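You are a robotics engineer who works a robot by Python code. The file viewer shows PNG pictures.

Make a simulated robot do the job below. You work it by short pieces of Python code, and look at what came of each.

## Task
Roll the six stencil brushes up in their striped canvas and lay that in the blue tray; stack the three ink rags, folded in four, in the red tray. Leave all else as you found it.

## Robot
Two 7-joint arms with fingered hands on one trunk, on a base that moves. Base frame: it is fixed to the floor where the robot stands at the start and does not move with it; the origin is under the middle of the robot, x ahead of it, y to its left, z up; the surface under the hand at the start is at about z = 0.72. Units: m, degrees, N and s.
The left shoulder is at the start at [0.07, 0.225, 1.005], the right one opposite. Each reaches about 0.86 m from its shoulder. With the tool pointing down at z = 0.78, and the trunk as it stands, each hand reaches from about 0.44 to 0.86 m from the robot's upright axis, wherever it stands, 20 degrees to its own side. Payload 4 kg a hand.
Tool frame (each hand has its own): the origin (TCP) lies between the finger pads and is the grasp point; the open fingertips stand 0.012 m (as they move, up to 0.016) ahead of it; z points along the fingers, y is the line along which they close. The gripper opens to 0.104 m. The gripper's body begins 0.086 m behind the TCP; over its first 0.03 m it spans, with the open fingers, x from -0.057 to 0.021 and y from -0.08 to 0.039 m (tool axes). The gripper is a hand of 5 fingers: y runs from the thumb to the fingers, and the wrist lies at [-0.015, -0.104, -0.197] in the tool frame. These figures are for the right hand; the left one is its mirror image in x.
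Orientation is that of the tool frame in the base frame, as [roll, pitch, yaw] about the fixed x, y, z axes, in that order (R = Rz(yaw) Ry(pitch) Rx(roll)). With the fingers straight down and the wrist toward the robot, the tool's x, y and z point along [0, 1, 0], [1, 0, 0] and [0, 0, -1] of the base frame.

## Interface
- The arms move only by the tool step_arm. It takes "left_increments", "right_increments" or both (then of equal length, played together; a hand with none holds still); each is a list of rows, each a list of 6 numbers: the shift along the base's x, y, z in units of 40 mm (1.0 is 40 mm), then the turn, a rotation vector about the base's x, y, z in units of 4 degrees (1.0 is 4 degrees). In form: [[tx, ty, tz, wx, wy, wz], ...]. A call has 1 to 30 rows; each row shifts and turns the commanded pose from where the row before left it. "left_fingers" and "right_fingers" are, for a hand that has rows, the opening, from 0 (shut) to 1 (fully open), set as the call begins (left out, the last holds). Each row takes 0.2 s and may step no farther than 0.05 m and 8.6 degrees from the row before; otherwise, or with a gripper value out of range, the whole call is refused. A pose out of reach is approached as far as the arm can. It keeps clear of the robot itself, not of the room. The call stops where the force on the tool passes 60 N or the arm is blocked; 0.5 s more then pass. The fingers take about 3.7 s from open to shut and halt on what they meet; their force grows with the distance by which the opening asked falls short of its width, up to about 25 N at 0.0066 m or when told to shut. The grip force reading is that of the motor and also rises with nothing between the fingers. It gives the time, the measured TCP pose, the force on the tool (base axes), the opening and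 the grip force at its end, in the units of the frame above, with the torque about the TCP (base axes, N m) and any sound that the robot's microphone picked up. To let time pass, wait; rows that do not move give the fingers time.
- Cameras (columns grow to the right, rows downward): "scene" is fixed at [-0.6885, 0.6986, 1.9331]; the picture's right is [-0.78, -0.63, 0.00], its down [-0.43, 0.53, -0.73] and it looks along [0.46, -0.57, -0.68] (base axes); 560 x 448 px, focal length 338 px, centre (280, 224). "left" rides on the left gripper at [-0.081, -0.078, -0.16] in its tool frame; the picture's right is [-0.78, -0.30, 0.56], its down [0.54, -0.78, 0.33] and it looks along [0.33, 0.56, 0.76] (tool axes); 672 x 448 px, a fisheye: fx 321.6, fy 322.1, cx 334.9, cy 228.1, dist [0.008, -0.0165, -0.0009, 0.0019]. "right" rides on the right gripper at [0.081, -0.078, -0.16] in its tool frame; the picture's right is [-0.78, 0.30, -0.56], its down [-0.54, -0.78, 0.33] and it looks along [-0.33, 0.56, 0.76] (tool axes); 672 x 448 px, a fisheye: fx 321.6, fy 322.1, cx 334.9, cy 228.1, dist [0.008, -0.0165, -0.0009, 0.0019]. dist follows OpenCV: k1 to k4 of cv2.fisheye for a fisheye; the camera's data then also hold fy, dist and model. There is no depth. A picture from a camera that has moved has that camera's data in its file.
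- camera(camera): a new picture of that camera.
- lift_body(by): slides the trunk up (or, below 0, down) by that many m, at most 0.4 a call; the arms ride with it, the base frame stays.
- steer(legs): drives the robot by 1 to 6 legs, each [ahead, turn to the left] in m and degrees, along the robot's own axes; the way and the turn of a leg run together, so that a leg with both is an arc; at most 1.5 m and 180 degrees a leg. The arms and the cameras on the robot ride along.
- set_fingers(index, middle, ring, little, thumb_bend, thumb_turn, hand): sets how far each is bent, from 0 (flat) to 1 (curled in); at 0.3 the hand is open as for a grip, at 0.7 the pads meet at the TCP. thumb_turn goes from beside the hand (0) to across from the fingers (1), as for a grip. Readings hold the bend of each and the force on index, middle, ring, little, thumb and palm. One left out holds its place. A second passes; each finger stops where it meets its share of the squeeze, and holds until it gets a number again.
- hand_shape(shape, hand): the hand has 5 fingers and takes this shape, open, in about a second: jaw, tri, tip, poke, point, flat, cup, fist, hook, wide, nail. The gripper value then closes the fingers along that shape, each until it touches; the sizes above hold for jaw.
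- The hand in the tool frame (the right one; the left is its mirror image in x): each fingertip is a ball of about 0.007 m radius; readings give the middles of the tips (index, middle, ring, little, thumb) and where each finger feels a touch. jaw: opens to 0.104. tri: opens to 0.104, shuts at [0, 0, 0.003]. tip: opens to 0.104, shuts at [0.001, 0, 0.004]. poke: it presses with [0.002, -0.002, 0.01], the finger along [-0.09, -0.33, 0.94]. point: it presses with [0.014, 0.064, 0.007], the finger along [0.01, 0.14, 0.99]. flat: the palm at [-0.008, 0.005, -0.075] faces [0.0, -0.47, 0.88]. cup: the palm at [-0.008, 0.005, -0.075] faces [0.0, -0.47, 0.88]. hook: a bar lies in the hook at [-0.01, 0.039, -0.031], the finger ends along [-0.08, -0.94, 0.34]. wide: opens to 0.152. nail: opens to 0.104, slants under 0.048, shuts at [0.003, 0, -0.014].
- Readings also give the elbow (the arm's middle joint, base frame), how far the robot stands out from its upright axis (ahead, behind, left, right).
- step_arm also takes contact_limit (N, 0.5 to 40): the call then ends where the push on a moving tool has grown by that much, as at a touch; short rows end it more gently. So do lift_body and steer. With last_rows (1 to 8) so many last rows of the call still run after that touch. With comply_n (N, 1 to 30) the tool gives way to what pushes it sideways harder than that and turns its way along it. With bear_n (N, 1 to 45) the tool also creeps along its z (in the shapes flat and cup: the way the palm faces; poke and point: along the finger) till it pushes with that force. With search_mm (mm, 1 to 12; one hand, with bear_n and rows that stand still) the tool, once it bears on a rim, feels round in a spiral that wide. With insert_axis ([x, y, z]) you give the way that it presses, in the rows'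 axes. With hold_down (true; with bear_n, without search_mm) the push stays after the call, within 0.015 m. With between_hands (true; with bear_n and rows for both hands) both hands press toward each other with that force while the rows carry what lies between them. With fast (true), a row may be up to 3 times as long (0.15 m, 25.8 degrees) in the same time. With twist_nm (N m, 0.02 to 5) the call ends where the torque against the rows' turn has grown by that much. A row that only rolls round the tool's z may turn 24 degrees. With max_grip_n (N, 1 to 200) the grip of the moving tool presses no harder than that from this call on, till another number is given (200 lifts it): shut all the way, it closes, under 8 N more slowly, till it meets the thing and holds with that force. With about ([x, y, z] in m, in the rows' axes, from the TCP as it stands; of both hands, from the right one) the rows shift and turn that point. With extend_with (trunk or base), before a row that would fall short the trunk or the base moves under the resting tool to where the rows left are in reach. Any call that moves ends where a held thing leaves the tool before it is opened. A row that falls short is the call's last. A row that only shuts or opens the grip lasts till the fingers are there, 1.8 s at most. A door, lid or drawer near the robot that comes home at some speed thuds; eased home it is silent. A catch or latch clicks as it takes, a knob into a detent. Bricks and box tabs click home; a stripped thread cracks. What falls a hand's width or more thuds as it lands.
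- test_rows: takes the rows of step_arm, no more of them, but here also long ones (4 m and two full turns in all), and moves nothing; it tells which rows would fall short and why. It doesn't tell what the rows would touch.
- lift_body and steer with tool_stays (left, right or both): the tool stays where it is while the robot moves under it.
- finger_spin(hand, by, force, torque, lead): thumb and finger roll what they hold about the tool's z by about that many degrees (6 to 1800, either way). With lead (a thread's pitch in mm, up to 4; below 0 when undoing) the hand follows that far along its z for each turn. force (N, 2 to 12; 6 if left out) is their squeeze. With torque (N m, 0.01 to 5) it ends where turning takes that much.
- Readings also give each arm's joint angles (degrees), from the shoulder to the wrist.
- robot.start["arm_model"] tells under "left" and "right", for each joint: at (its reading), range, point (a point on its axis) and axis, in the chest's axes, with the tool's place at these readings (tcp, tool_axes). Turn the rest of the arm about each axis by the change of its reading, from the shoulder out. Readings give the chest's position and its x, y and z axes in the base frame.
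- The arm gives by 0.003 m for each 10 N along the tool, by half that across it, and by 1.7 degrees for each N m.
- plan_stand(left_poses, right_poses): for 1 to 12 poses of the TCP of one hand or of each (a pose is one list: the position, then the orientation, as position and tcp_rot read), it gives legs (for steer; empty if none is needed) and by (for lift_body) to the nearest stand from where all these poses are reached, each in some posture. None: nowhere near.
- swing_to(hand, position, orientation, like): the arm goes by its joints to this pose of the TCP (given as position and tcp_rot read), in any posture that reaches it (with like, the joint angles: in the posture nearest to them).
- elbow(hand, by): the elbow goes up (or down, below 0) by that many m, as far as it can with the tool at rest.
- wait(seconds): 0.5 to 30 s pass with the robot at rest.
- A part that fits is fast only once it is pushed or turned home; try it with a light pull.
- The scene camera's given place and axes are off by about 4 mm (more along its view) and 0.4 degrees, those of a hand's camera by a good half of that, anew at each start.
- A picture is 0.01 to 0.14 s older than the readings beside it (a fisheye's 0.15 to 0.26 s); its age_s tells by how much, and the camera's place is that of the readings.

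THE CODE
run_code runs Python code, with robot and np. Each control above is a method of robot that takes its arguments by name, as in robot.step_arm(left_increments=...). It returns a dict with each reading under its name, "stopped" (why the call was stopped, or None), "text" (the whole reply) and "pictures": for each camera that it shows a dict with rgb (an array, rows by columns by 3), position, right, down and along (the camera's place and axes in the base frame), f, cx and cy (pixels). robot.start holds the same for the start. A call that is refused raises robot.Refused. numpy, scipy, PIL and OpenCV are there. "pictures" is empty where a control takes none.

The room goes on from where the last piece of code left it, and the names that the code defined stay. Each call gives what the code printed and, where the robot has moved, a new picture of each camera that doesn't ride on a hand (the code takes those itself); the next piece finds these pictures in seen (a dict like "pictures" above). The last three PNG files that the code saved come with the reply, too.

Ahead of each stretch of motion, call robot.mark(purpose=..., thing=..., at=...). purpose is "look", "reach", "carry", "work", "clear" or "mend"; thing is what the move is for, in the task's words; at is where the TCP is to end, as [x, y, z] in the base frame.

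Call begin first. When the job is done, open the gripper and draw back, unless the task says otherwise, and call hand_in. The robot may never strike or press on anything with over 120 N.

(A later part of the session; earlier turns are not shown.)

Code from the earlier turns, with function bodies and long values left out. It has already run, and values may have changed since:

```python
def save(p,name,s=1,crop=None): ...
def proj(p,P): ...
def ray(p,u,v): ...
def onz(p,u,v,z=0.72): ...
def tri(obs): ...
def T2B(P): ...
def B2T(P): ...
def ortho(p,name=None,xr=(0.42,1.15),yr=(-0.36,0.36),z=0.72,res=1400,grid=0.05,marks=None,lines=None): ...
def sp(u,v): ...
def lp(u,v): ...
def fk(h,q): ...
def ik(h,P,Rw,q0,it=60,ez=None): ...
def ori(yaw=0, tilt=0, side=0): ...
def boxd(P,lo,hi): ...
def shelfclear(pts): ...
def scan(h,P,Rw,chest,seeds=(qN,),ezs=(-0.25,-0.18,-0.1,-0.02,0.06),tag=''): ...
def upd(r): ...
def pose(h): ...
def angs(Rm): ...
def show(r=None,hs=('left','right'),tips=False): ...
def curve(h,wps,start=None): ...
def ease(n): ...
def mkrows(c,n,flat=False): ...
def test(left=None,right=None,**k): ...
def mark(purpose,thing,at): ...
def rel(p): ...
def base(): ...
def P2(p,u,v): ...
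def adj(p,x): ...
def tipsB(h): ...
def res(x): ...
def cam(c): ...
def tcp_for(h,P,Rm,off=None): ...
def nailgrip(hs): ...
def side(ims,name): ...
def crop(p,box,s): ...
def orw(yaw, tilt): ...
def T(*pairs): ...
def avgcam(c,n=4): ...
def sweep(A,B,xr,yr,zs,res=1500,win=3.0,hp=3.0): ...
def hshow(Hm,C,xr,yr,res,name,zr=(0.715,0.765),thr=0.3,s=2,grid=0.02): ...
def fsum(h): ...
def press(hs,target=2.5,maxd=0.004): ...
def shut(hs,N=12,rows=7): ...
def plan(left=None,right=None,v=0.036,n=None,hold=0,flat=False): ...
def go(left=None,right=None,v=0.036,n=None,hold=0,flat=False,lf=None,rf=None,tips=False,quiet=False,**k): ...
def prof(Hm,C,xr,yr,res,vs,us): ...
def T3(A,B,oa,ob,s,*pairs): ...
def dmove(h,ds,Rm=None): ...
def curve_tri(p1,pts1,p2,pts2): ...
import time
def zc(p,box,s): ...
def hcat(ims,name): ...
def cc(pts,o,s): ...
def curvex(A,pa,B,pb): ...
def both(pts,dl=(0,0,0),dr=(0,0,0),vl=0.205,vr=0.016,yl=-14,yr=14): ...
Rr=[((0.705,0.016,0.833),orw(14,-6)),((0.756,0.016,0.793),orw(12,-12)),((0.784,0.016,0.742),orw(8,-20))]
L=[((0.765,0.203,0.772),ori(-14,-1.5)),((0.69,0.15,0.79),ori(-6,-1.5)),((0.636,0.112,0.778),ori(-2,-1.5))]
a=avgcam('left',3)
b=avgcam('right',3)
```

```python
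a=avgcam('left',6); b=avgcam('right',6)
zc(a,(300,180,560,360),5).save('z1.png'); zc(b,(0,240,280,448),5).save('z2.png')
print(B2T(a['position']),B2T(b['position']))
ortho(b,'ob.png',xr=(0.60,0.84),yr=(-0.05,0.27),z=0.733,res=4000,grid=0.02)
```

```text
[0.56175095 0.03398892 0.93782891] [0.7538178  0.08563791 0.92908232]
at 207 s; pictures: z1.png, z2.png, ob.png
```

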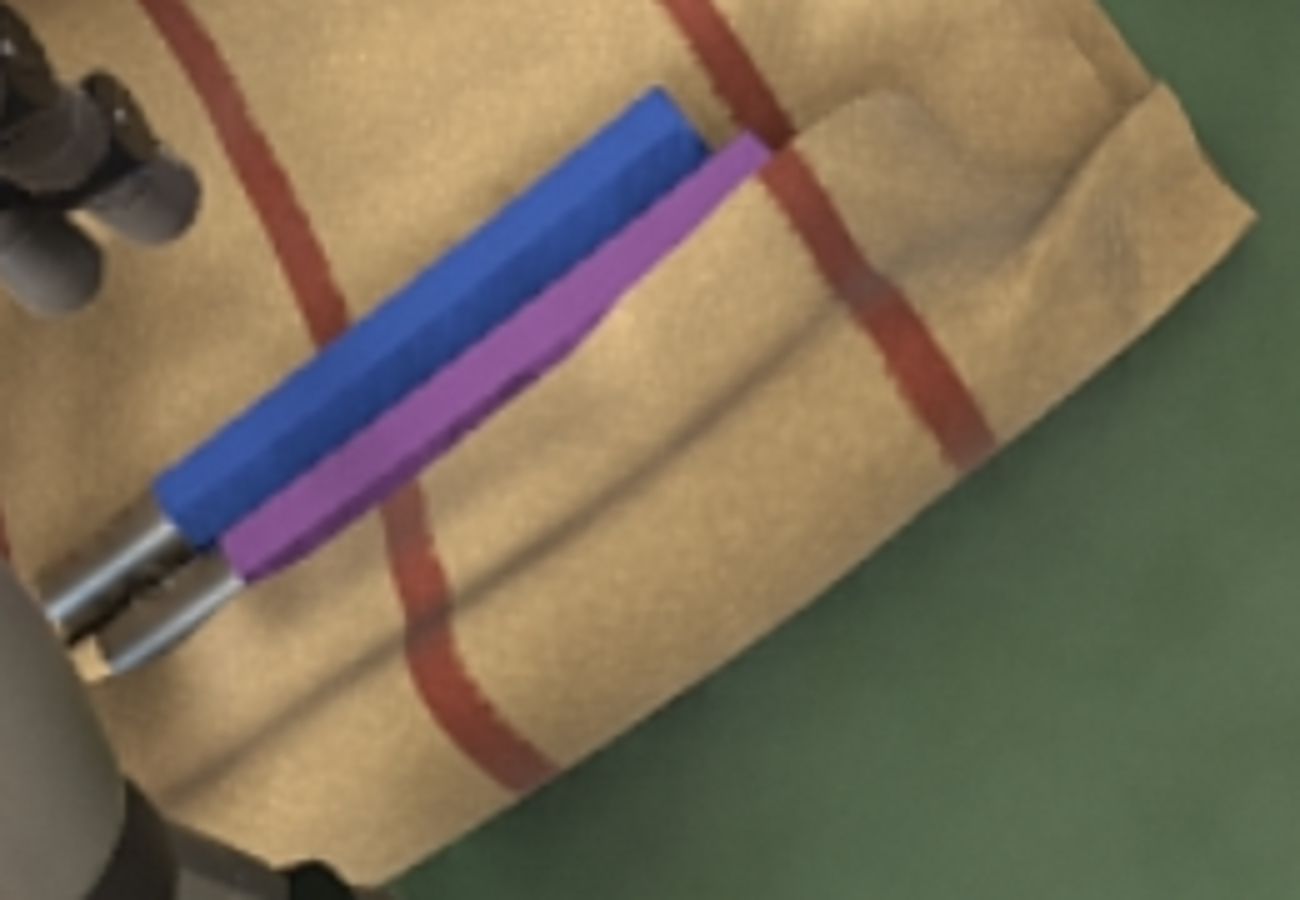

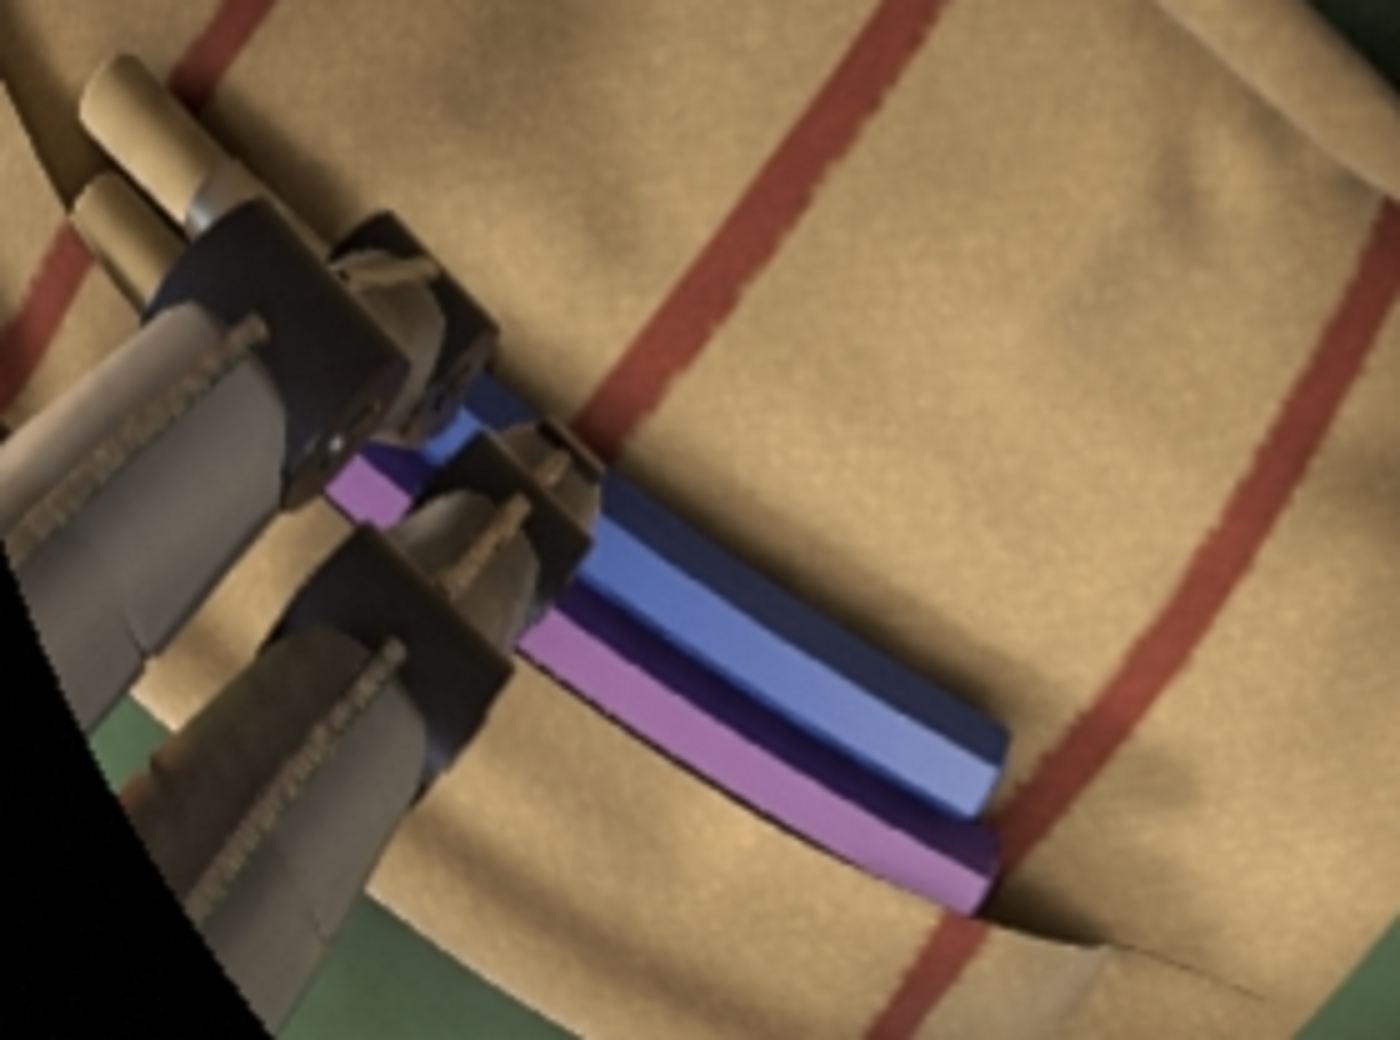

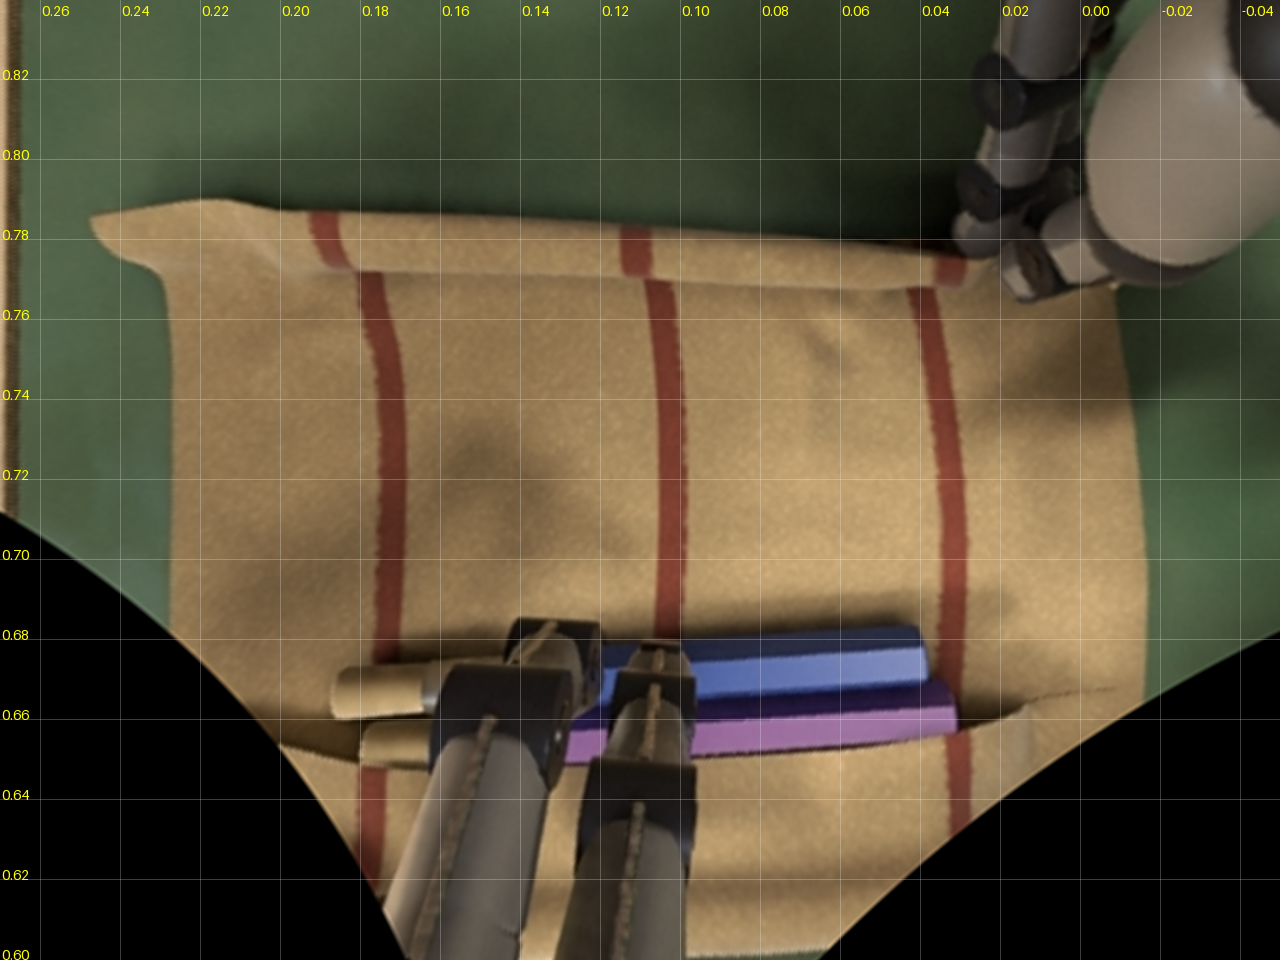

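```python
mark('mend','striped canvas, inner edge',(0.643,0.105,0.744))
RY=ori(-86,-1.5,3)
L=[((0.643,0.107,0.776),ori(-50,-1.5,2)),((0.643,0.106,0.762),RY)]
print(test(left=L)['text'][:500])
print(RY)
```

```text
14 rows: every row is in reach
every row is in reach
left fingertips at the last pose, as now bent (base frame): [[0.579, 0.273, 0.756], [0.595, 0.281, 0.757], [0.584, 0.337, 0.819], [0.593, 0.342, 0.827], [0.545, 0.37, 0.761]]
[[ 0.99629249  0.06973257  0.05038496]
 [ 0.06829422 -0.99722221  0.02972817]
 [ 0.05231802 -0.02617695 -0.99828733]]
at 207 s; pictures: scene
```

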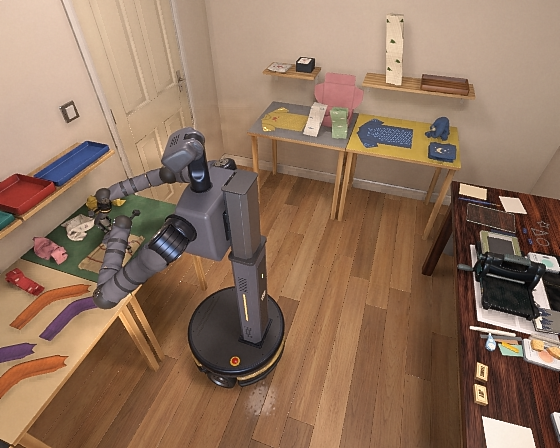

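```python
go(left=L,lf=0.3,v=0.036,quiet=True)
go(left=[((0.643,0.106,0.7435),RY)],v=0.012,hold=2,tips=True)
time.sleep(0.3)
a=avgcam('left',3); b=avgcam('right',3)
save(a,'l.png',2); save(b,'r.png',2)
```

```text
left [0.6434 0.1055 0.7457] [-85.8  -1.4   3.1] F [1.3, -0.3, 6.9] w 0.0314 gf 0.1 [0.7, 0.0, 0.0, 0.1, 0.1, 0.0] q [ 54  37 -67  95  81 -62 -39] elb [0.44 0.44 0.94]
   tips [[-0.009, 0.0227, 0.0039], [0.0089, 0.0229, 0.0041], [0.0249, -0.0076, -0.0545], [0.0363, -0.0076, -0.0609], [0.0003, -0.0225, 0.003]] [0.59, 0.58, 0.95, 0.96, 0.58, 1.0]
t 210.6
at 211 s; pictures: scene, l.png, r.png
```

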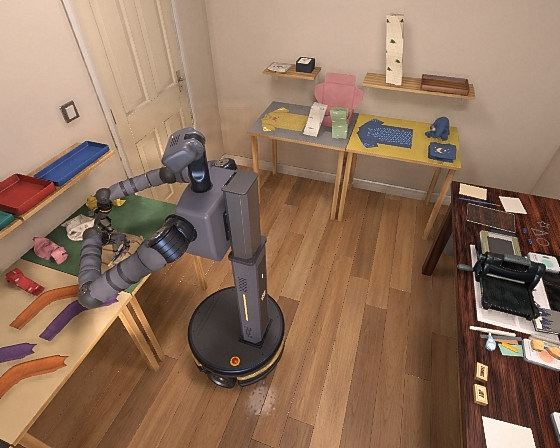

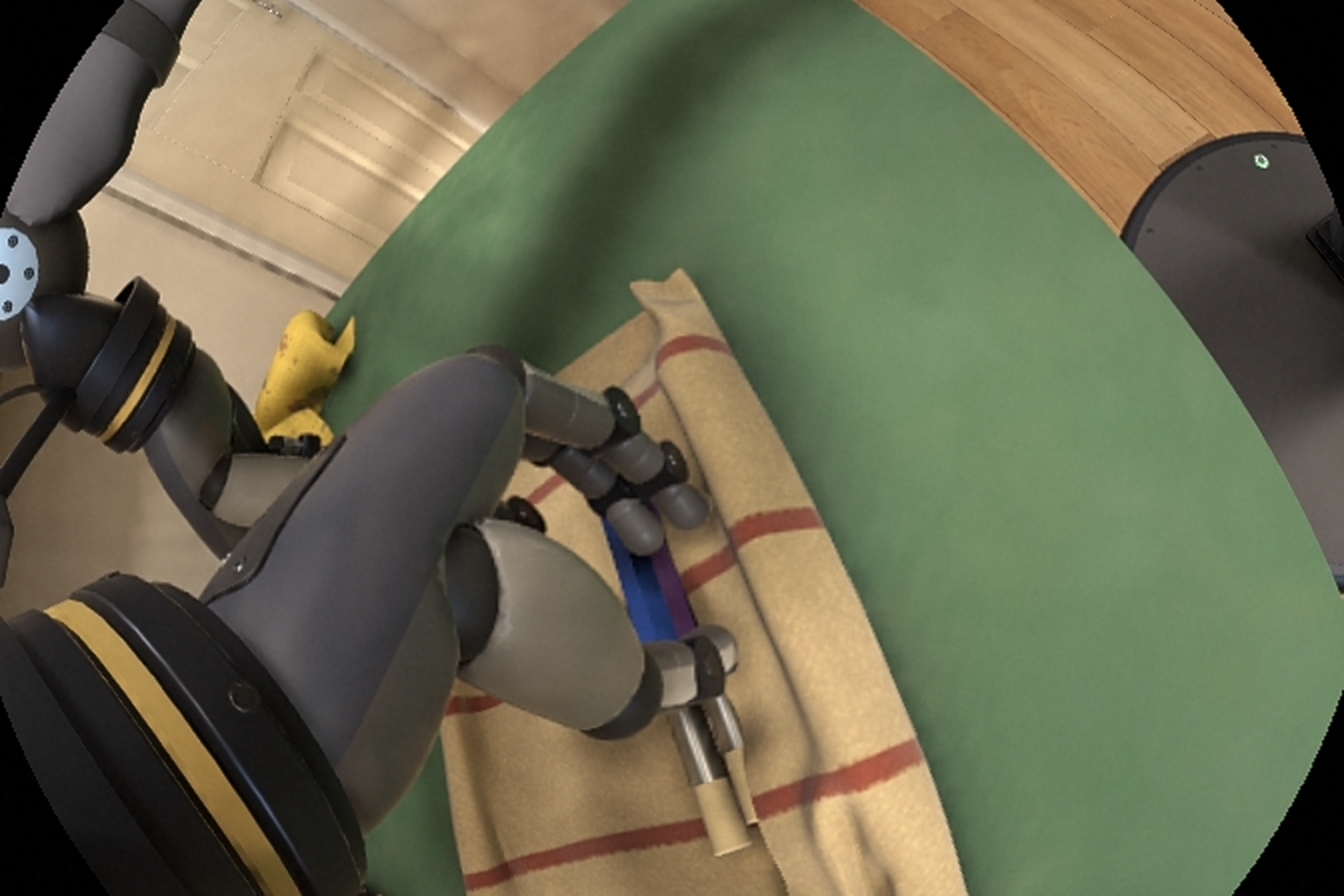

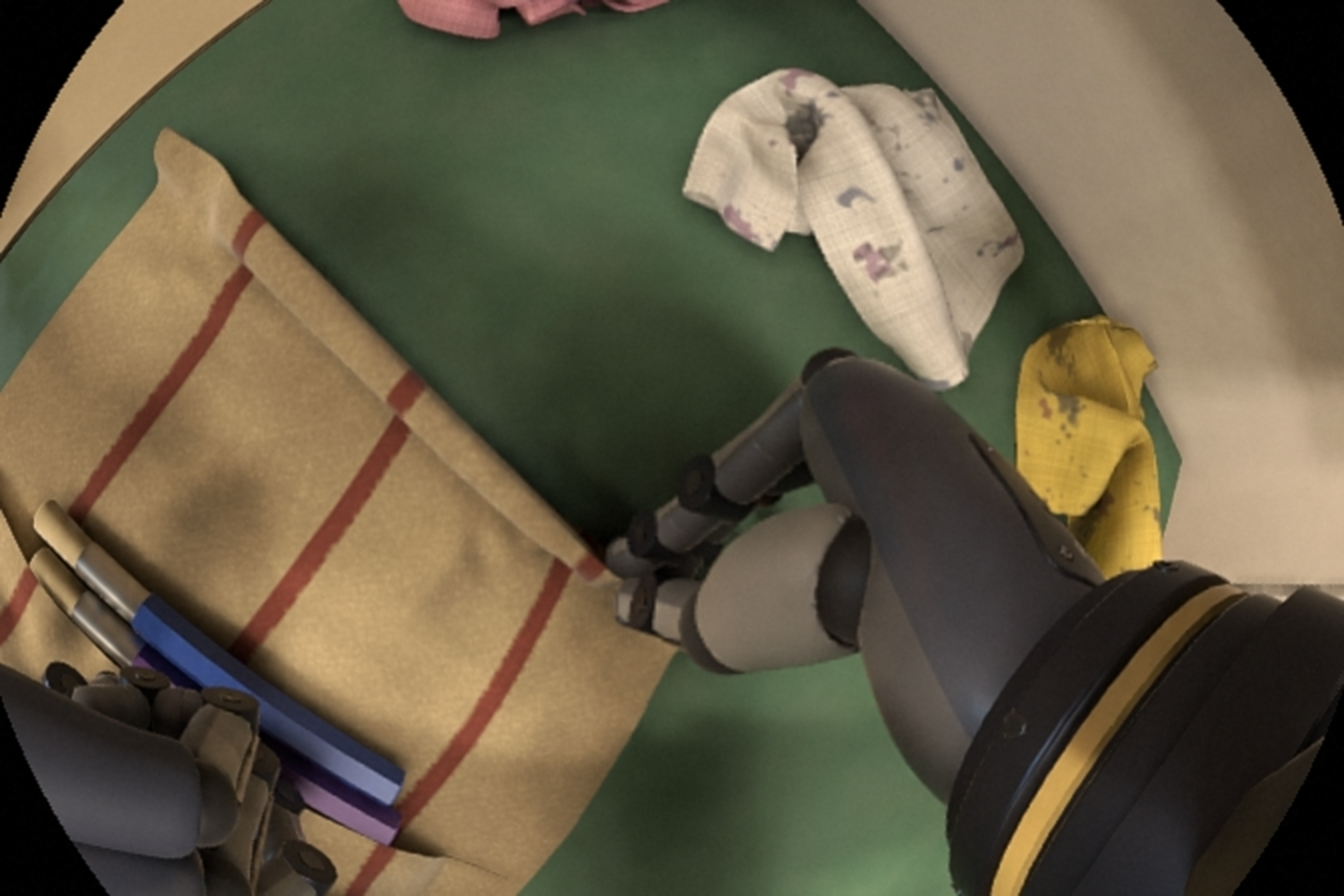

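```python
RY=ori(-86,2.0,3)
go(left=[((0.6428,0.106,0.7415),RY)],n=2,hold=1,tips=True)
shut(('left',),12,7)
go(left=[((0.640,0.106,0.764),RY)],v=0.010,tips=True)
time.sleep(0.3)
a=avgcam('left',3); b=avgcam('right',3)
save(a,'l.png',2); save(b,'r.png',2)
```

```text
left [0.6442 0.1065 0.746 ] [-85.8   2.    3.4] F [2.8, -0.3, 10.0] w 0.0308 gf 0.1 [0.0, 0.0, 0.0, 0.1, 2.6, 0.1] q [ 52  38 -65  95  83 -59 -42] elb [0.43 0.45 0.94]
   tips [[-0.0095, 0.0236, 0.0046], [0.0089, 0.0229, 0.0041], [0.0249, -0.0076, -0.0545], [0.0363, -0.0076, -0.0609], [0.0023, -0.023, 0.0027]] [0.57, 0.58, 0.95, 0.96, 0.58, 1.0]
t 212.0
left [0.644  0.1063 0.7458] [-85.8   2.2   3.3] F [1.2, 0.0, 8.1] w 0.0 gf 12.1 [1.0, 0.7, 0.1, 0.1, 2.1, 0.0] q [ 52  38 -65  95  84 -59 -42] elb [0.43 0.45 0.94]
   tips [[-0.0077, -0.0004, 0.0034], [0.0091, 0.001, 0.0042], [0.0251, -0.0077, -0.0581], [0.0363, -0.0082, -0.0639], [0.0019, -0.0075, 0.0036]] [0.71, 0.71, 0.97, 0.98, 0.7, 1.0]
t 214.2
left [0.6402 0.1062 0.7629] [-85.8   2.1   3. ] F [1.2, 0.7, -2.3] w 0.0 gf 5.3 [0.0, 0.0, 0.0, 0.0, 0.0, 0.1] q [ 54  38 -64  97  84 -61 -40] elb [0.43 0.45 0.94]
   tips [[-0.0092, 0.0018, 0.0039], [0.0099, -0.0016, 0.0026], [0.025, -0.0049, -0.0646], [0.0376, -0.0067, -0.0701], [0.0003, -0.0038, 0.0019]] [0.7, 0.72, 1.0, 1.0, 0.7, 1.0]
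t 215.5
at 216 s; pictures: scene, l.png, r.png
```

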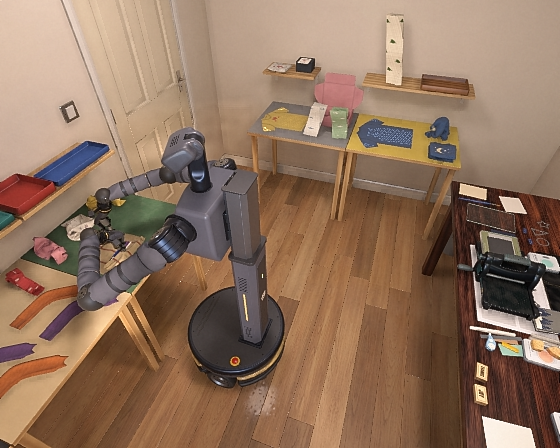

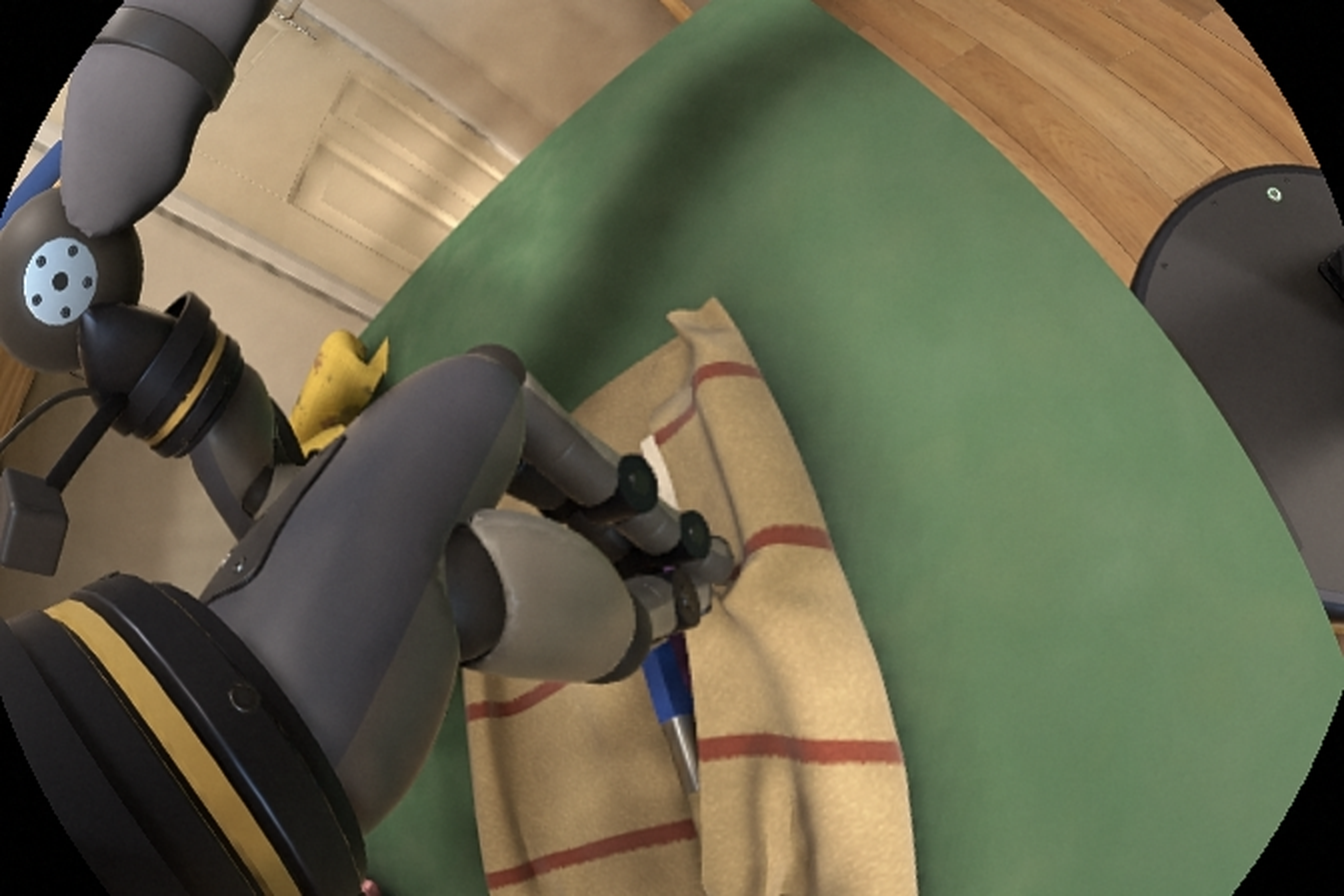

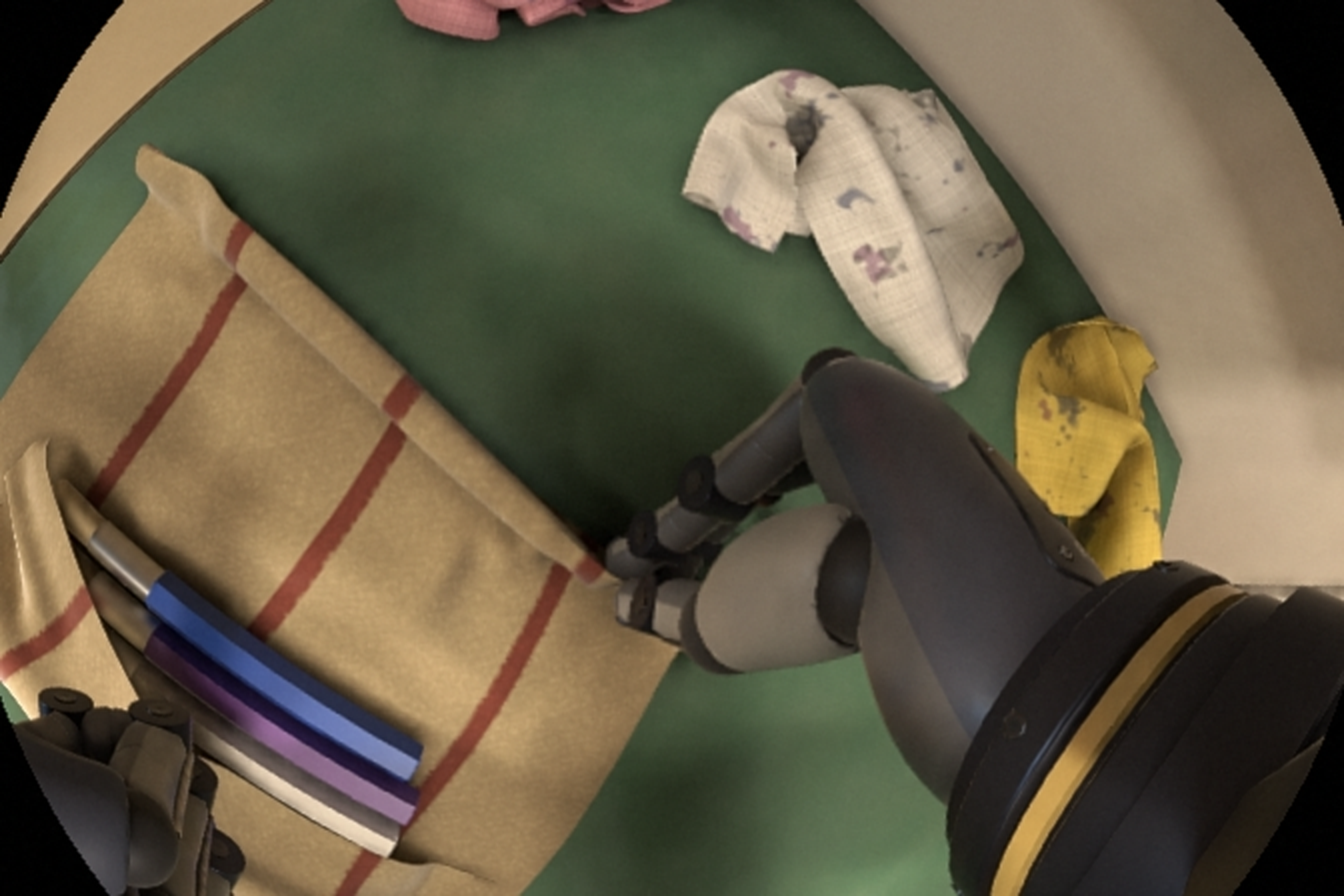

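```python
ortho(a,'oa.png',xr=(0.56,0.74),yr=(-0.05,0.27),z=0.733,res=4000,grid=0.02)
ortho(b,'ob.png',xr=(0.60,0.84),yr=(-0.05,0.27),z=0.733,res=4000,grid=0.02)
print(B2T(a['position']))
```

```text
[0.54645575 0.18070235 0.91328174]
at 216 s; pictures: oa.png, ob.png
```

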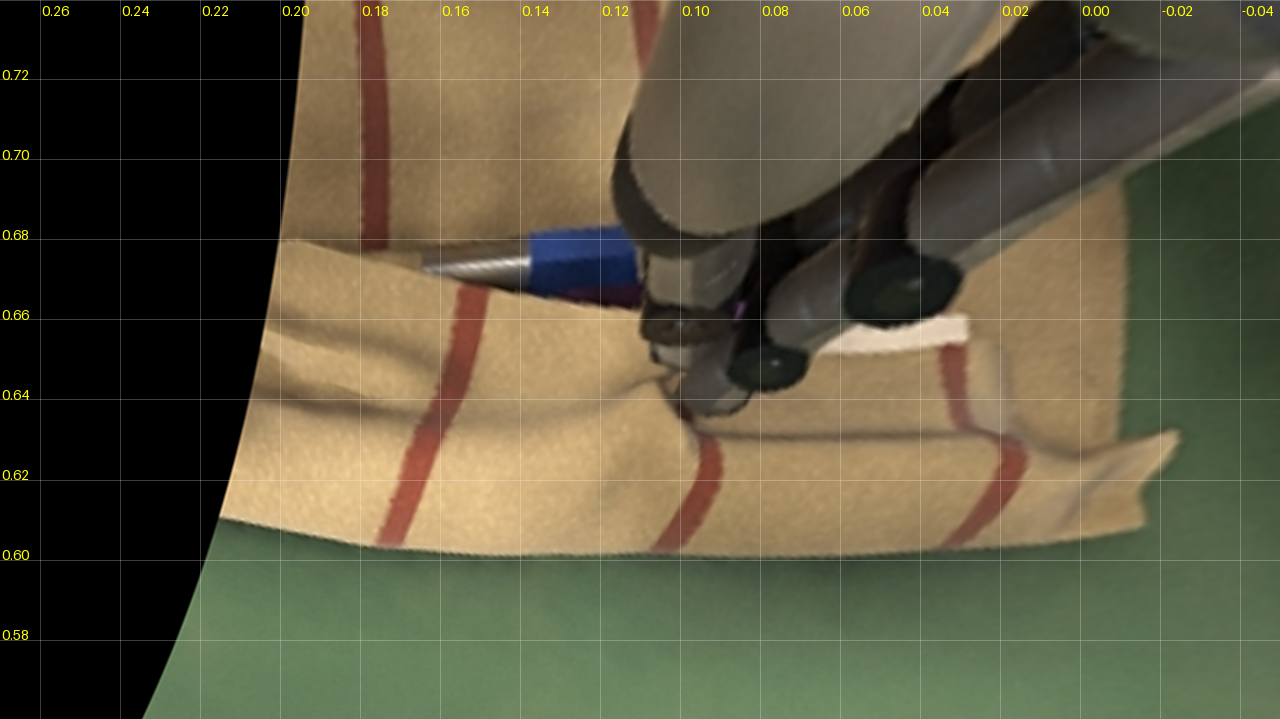

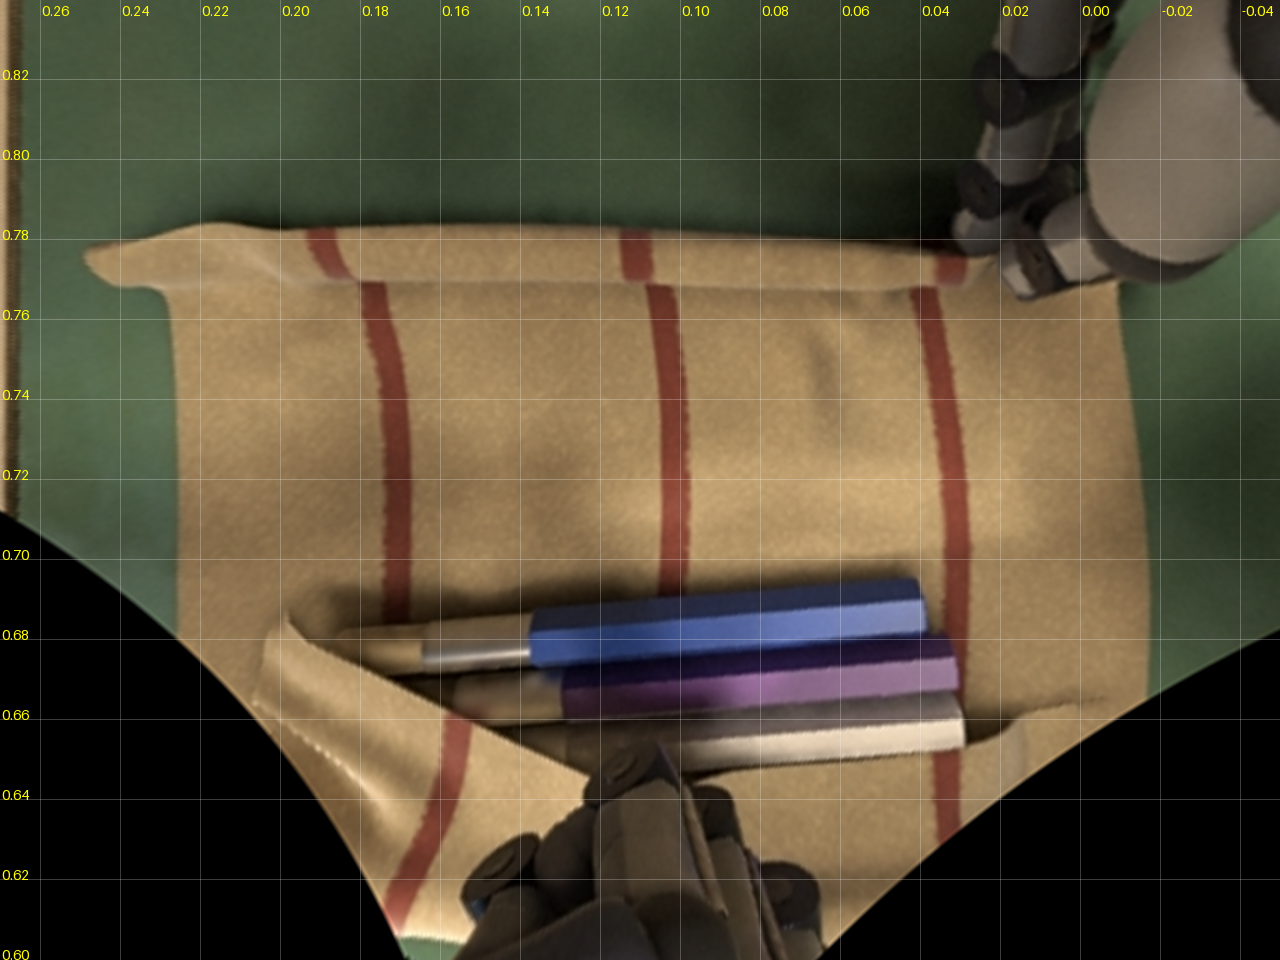

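```python
mark('work','striped canvas, inner flap',(0.652,0.118,0.812))
go(left=[((0.640,0.112,0.79),RY),((0.650,0.117,0.812),RY)],v=0.010,tips=True)
time.sleep(0.3)
a=avgcam('left',3); b=avgcam('right',3)
save(a,'l.png',2); save(b,'r.png',2)
ortho(b,'ob.png',xr=(0.58,0.80),yr=(-0.05,0.27),z=0.733,res=4000,grid=0.02)
```

```text
left [0.6501 0.1176 0.8122] [-86.1   1.9   3. ] F [2.5, -1.8, -4.1] w 0.0 gf 5.3 [0.0, 0.1, 0.0, 0.1, 0.1, 0.0] q [ 58  40 -62  98  88 -66 -39] elb [0.44 0.46 0.96]
   tips [[-0.0092, 0.0018, 0.0039], [0.0099, -0.0016, 0.0026], [0.025, -0.0049, -0.0646], [0.0371, -0.0055, -0.0703], [0.0003, -0.0038, 0.0019]] [0.7, 0.72, 1.0, 1.0, 0.7, 1.0]
t 217.4
at 218 s; pictures: scene, l.png, r.png, ob.png
```

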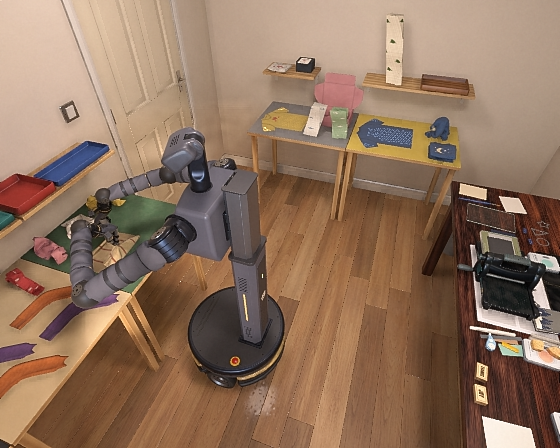

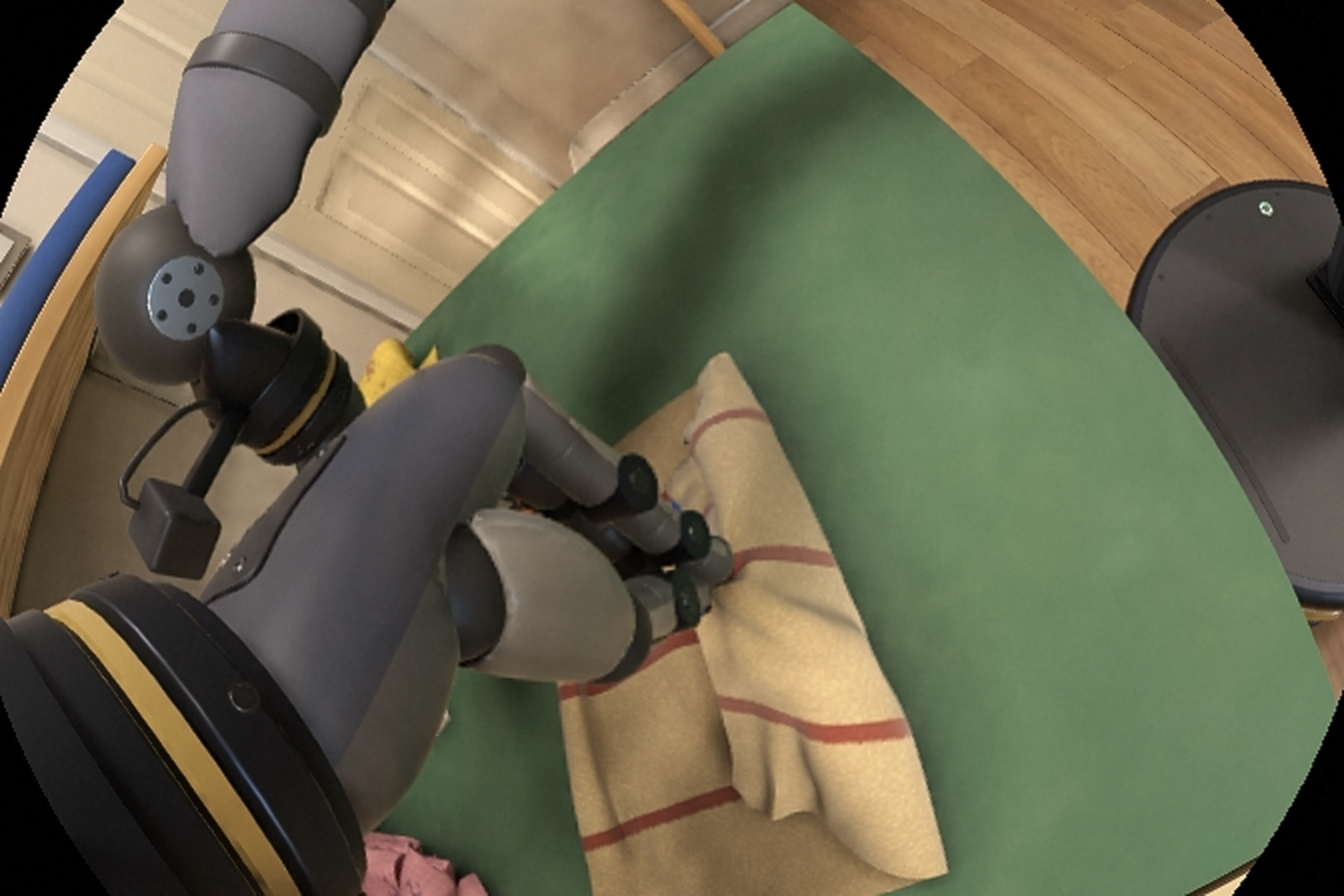

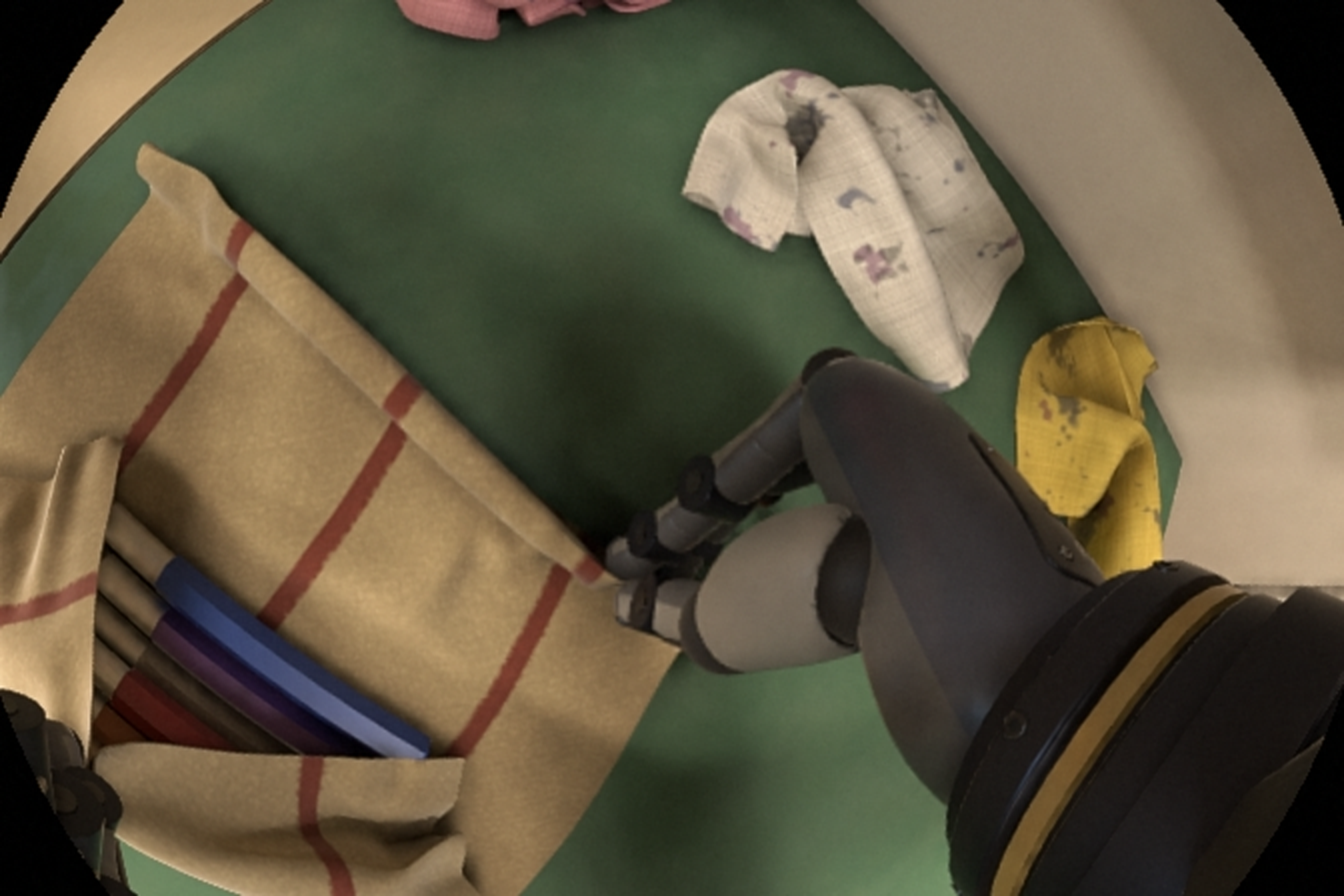

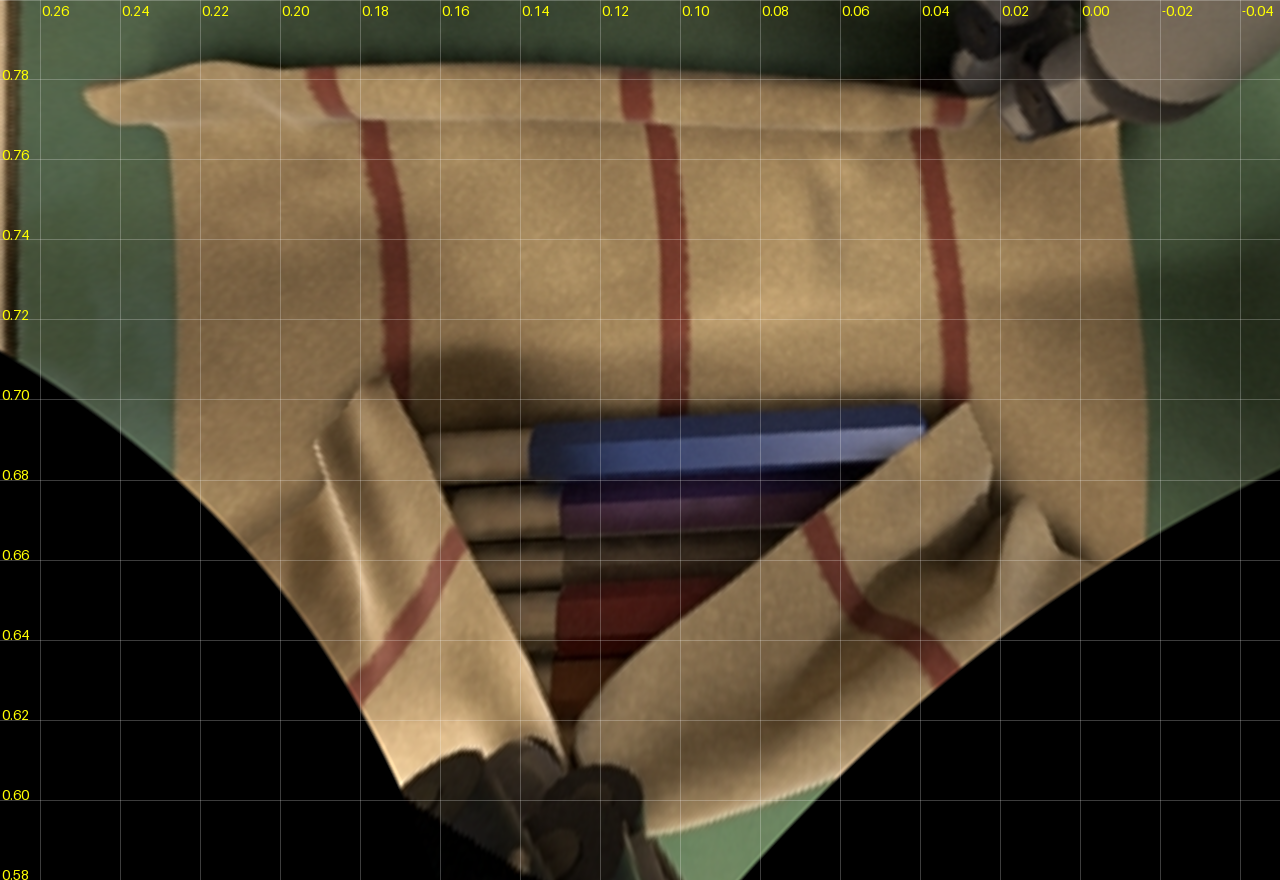

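```python
L=[((0.676,0.117,0.785),RY),((0.694,0.116,0.762),RY),((0.702,0.116,0.745),RY)]
t=test(left=L)['text'];print(t[:300])
if 'every row is in reach' in t:
    go(left=L,v=0.022,tips=True,hold=1)
    time.sleep(0.3)
    a=avgcam('left',3); b=avgcam('right',3)
    save(a,'l.png',2); save(b,'r.png',2)
    ortho(b,'ob.png',xr=(0.58,0.80),yr=(-0.05,0.27),z=0.733,res=4000,grid=0.02)
```

```text
3 rows: every row is in reach
every row is in reach
left fingertips at the last pose, as now bent (base frame): [[0.61, 0.346, 0.741], [0.627, 0.358, 0.743], [0.635, 0.368, 0.811], [0.645, 0.373, 0.817], [0.617, 0.356, 0.743]]
left [0.7021 0.1156 0.7451] [-86.1   1.9   2.9] F [-1.1, -0.4, 3.1] w 0.0 gf 5.2 [0.0, 0.0, 0.0, 0.0, 0.0, 0.1] q [ 57  32 -64  80  89 -63 -52] elb [0.46 0.42 0.94]
   tips [[-0.0092, 0.0018, 0.0039], [0.0099, -0.0016, 0.0026], [0.025, -0.0049, -0.0646], [0.0371, -0.0055, -0.0703], [0.0003, -0.0038, 0.0019]] [0.7, 0.72, 1.0, 1.0, 0.7, 1.0]
t 219.1
at 219 s; pictures: scene, l.png, r.png, ob.png
```

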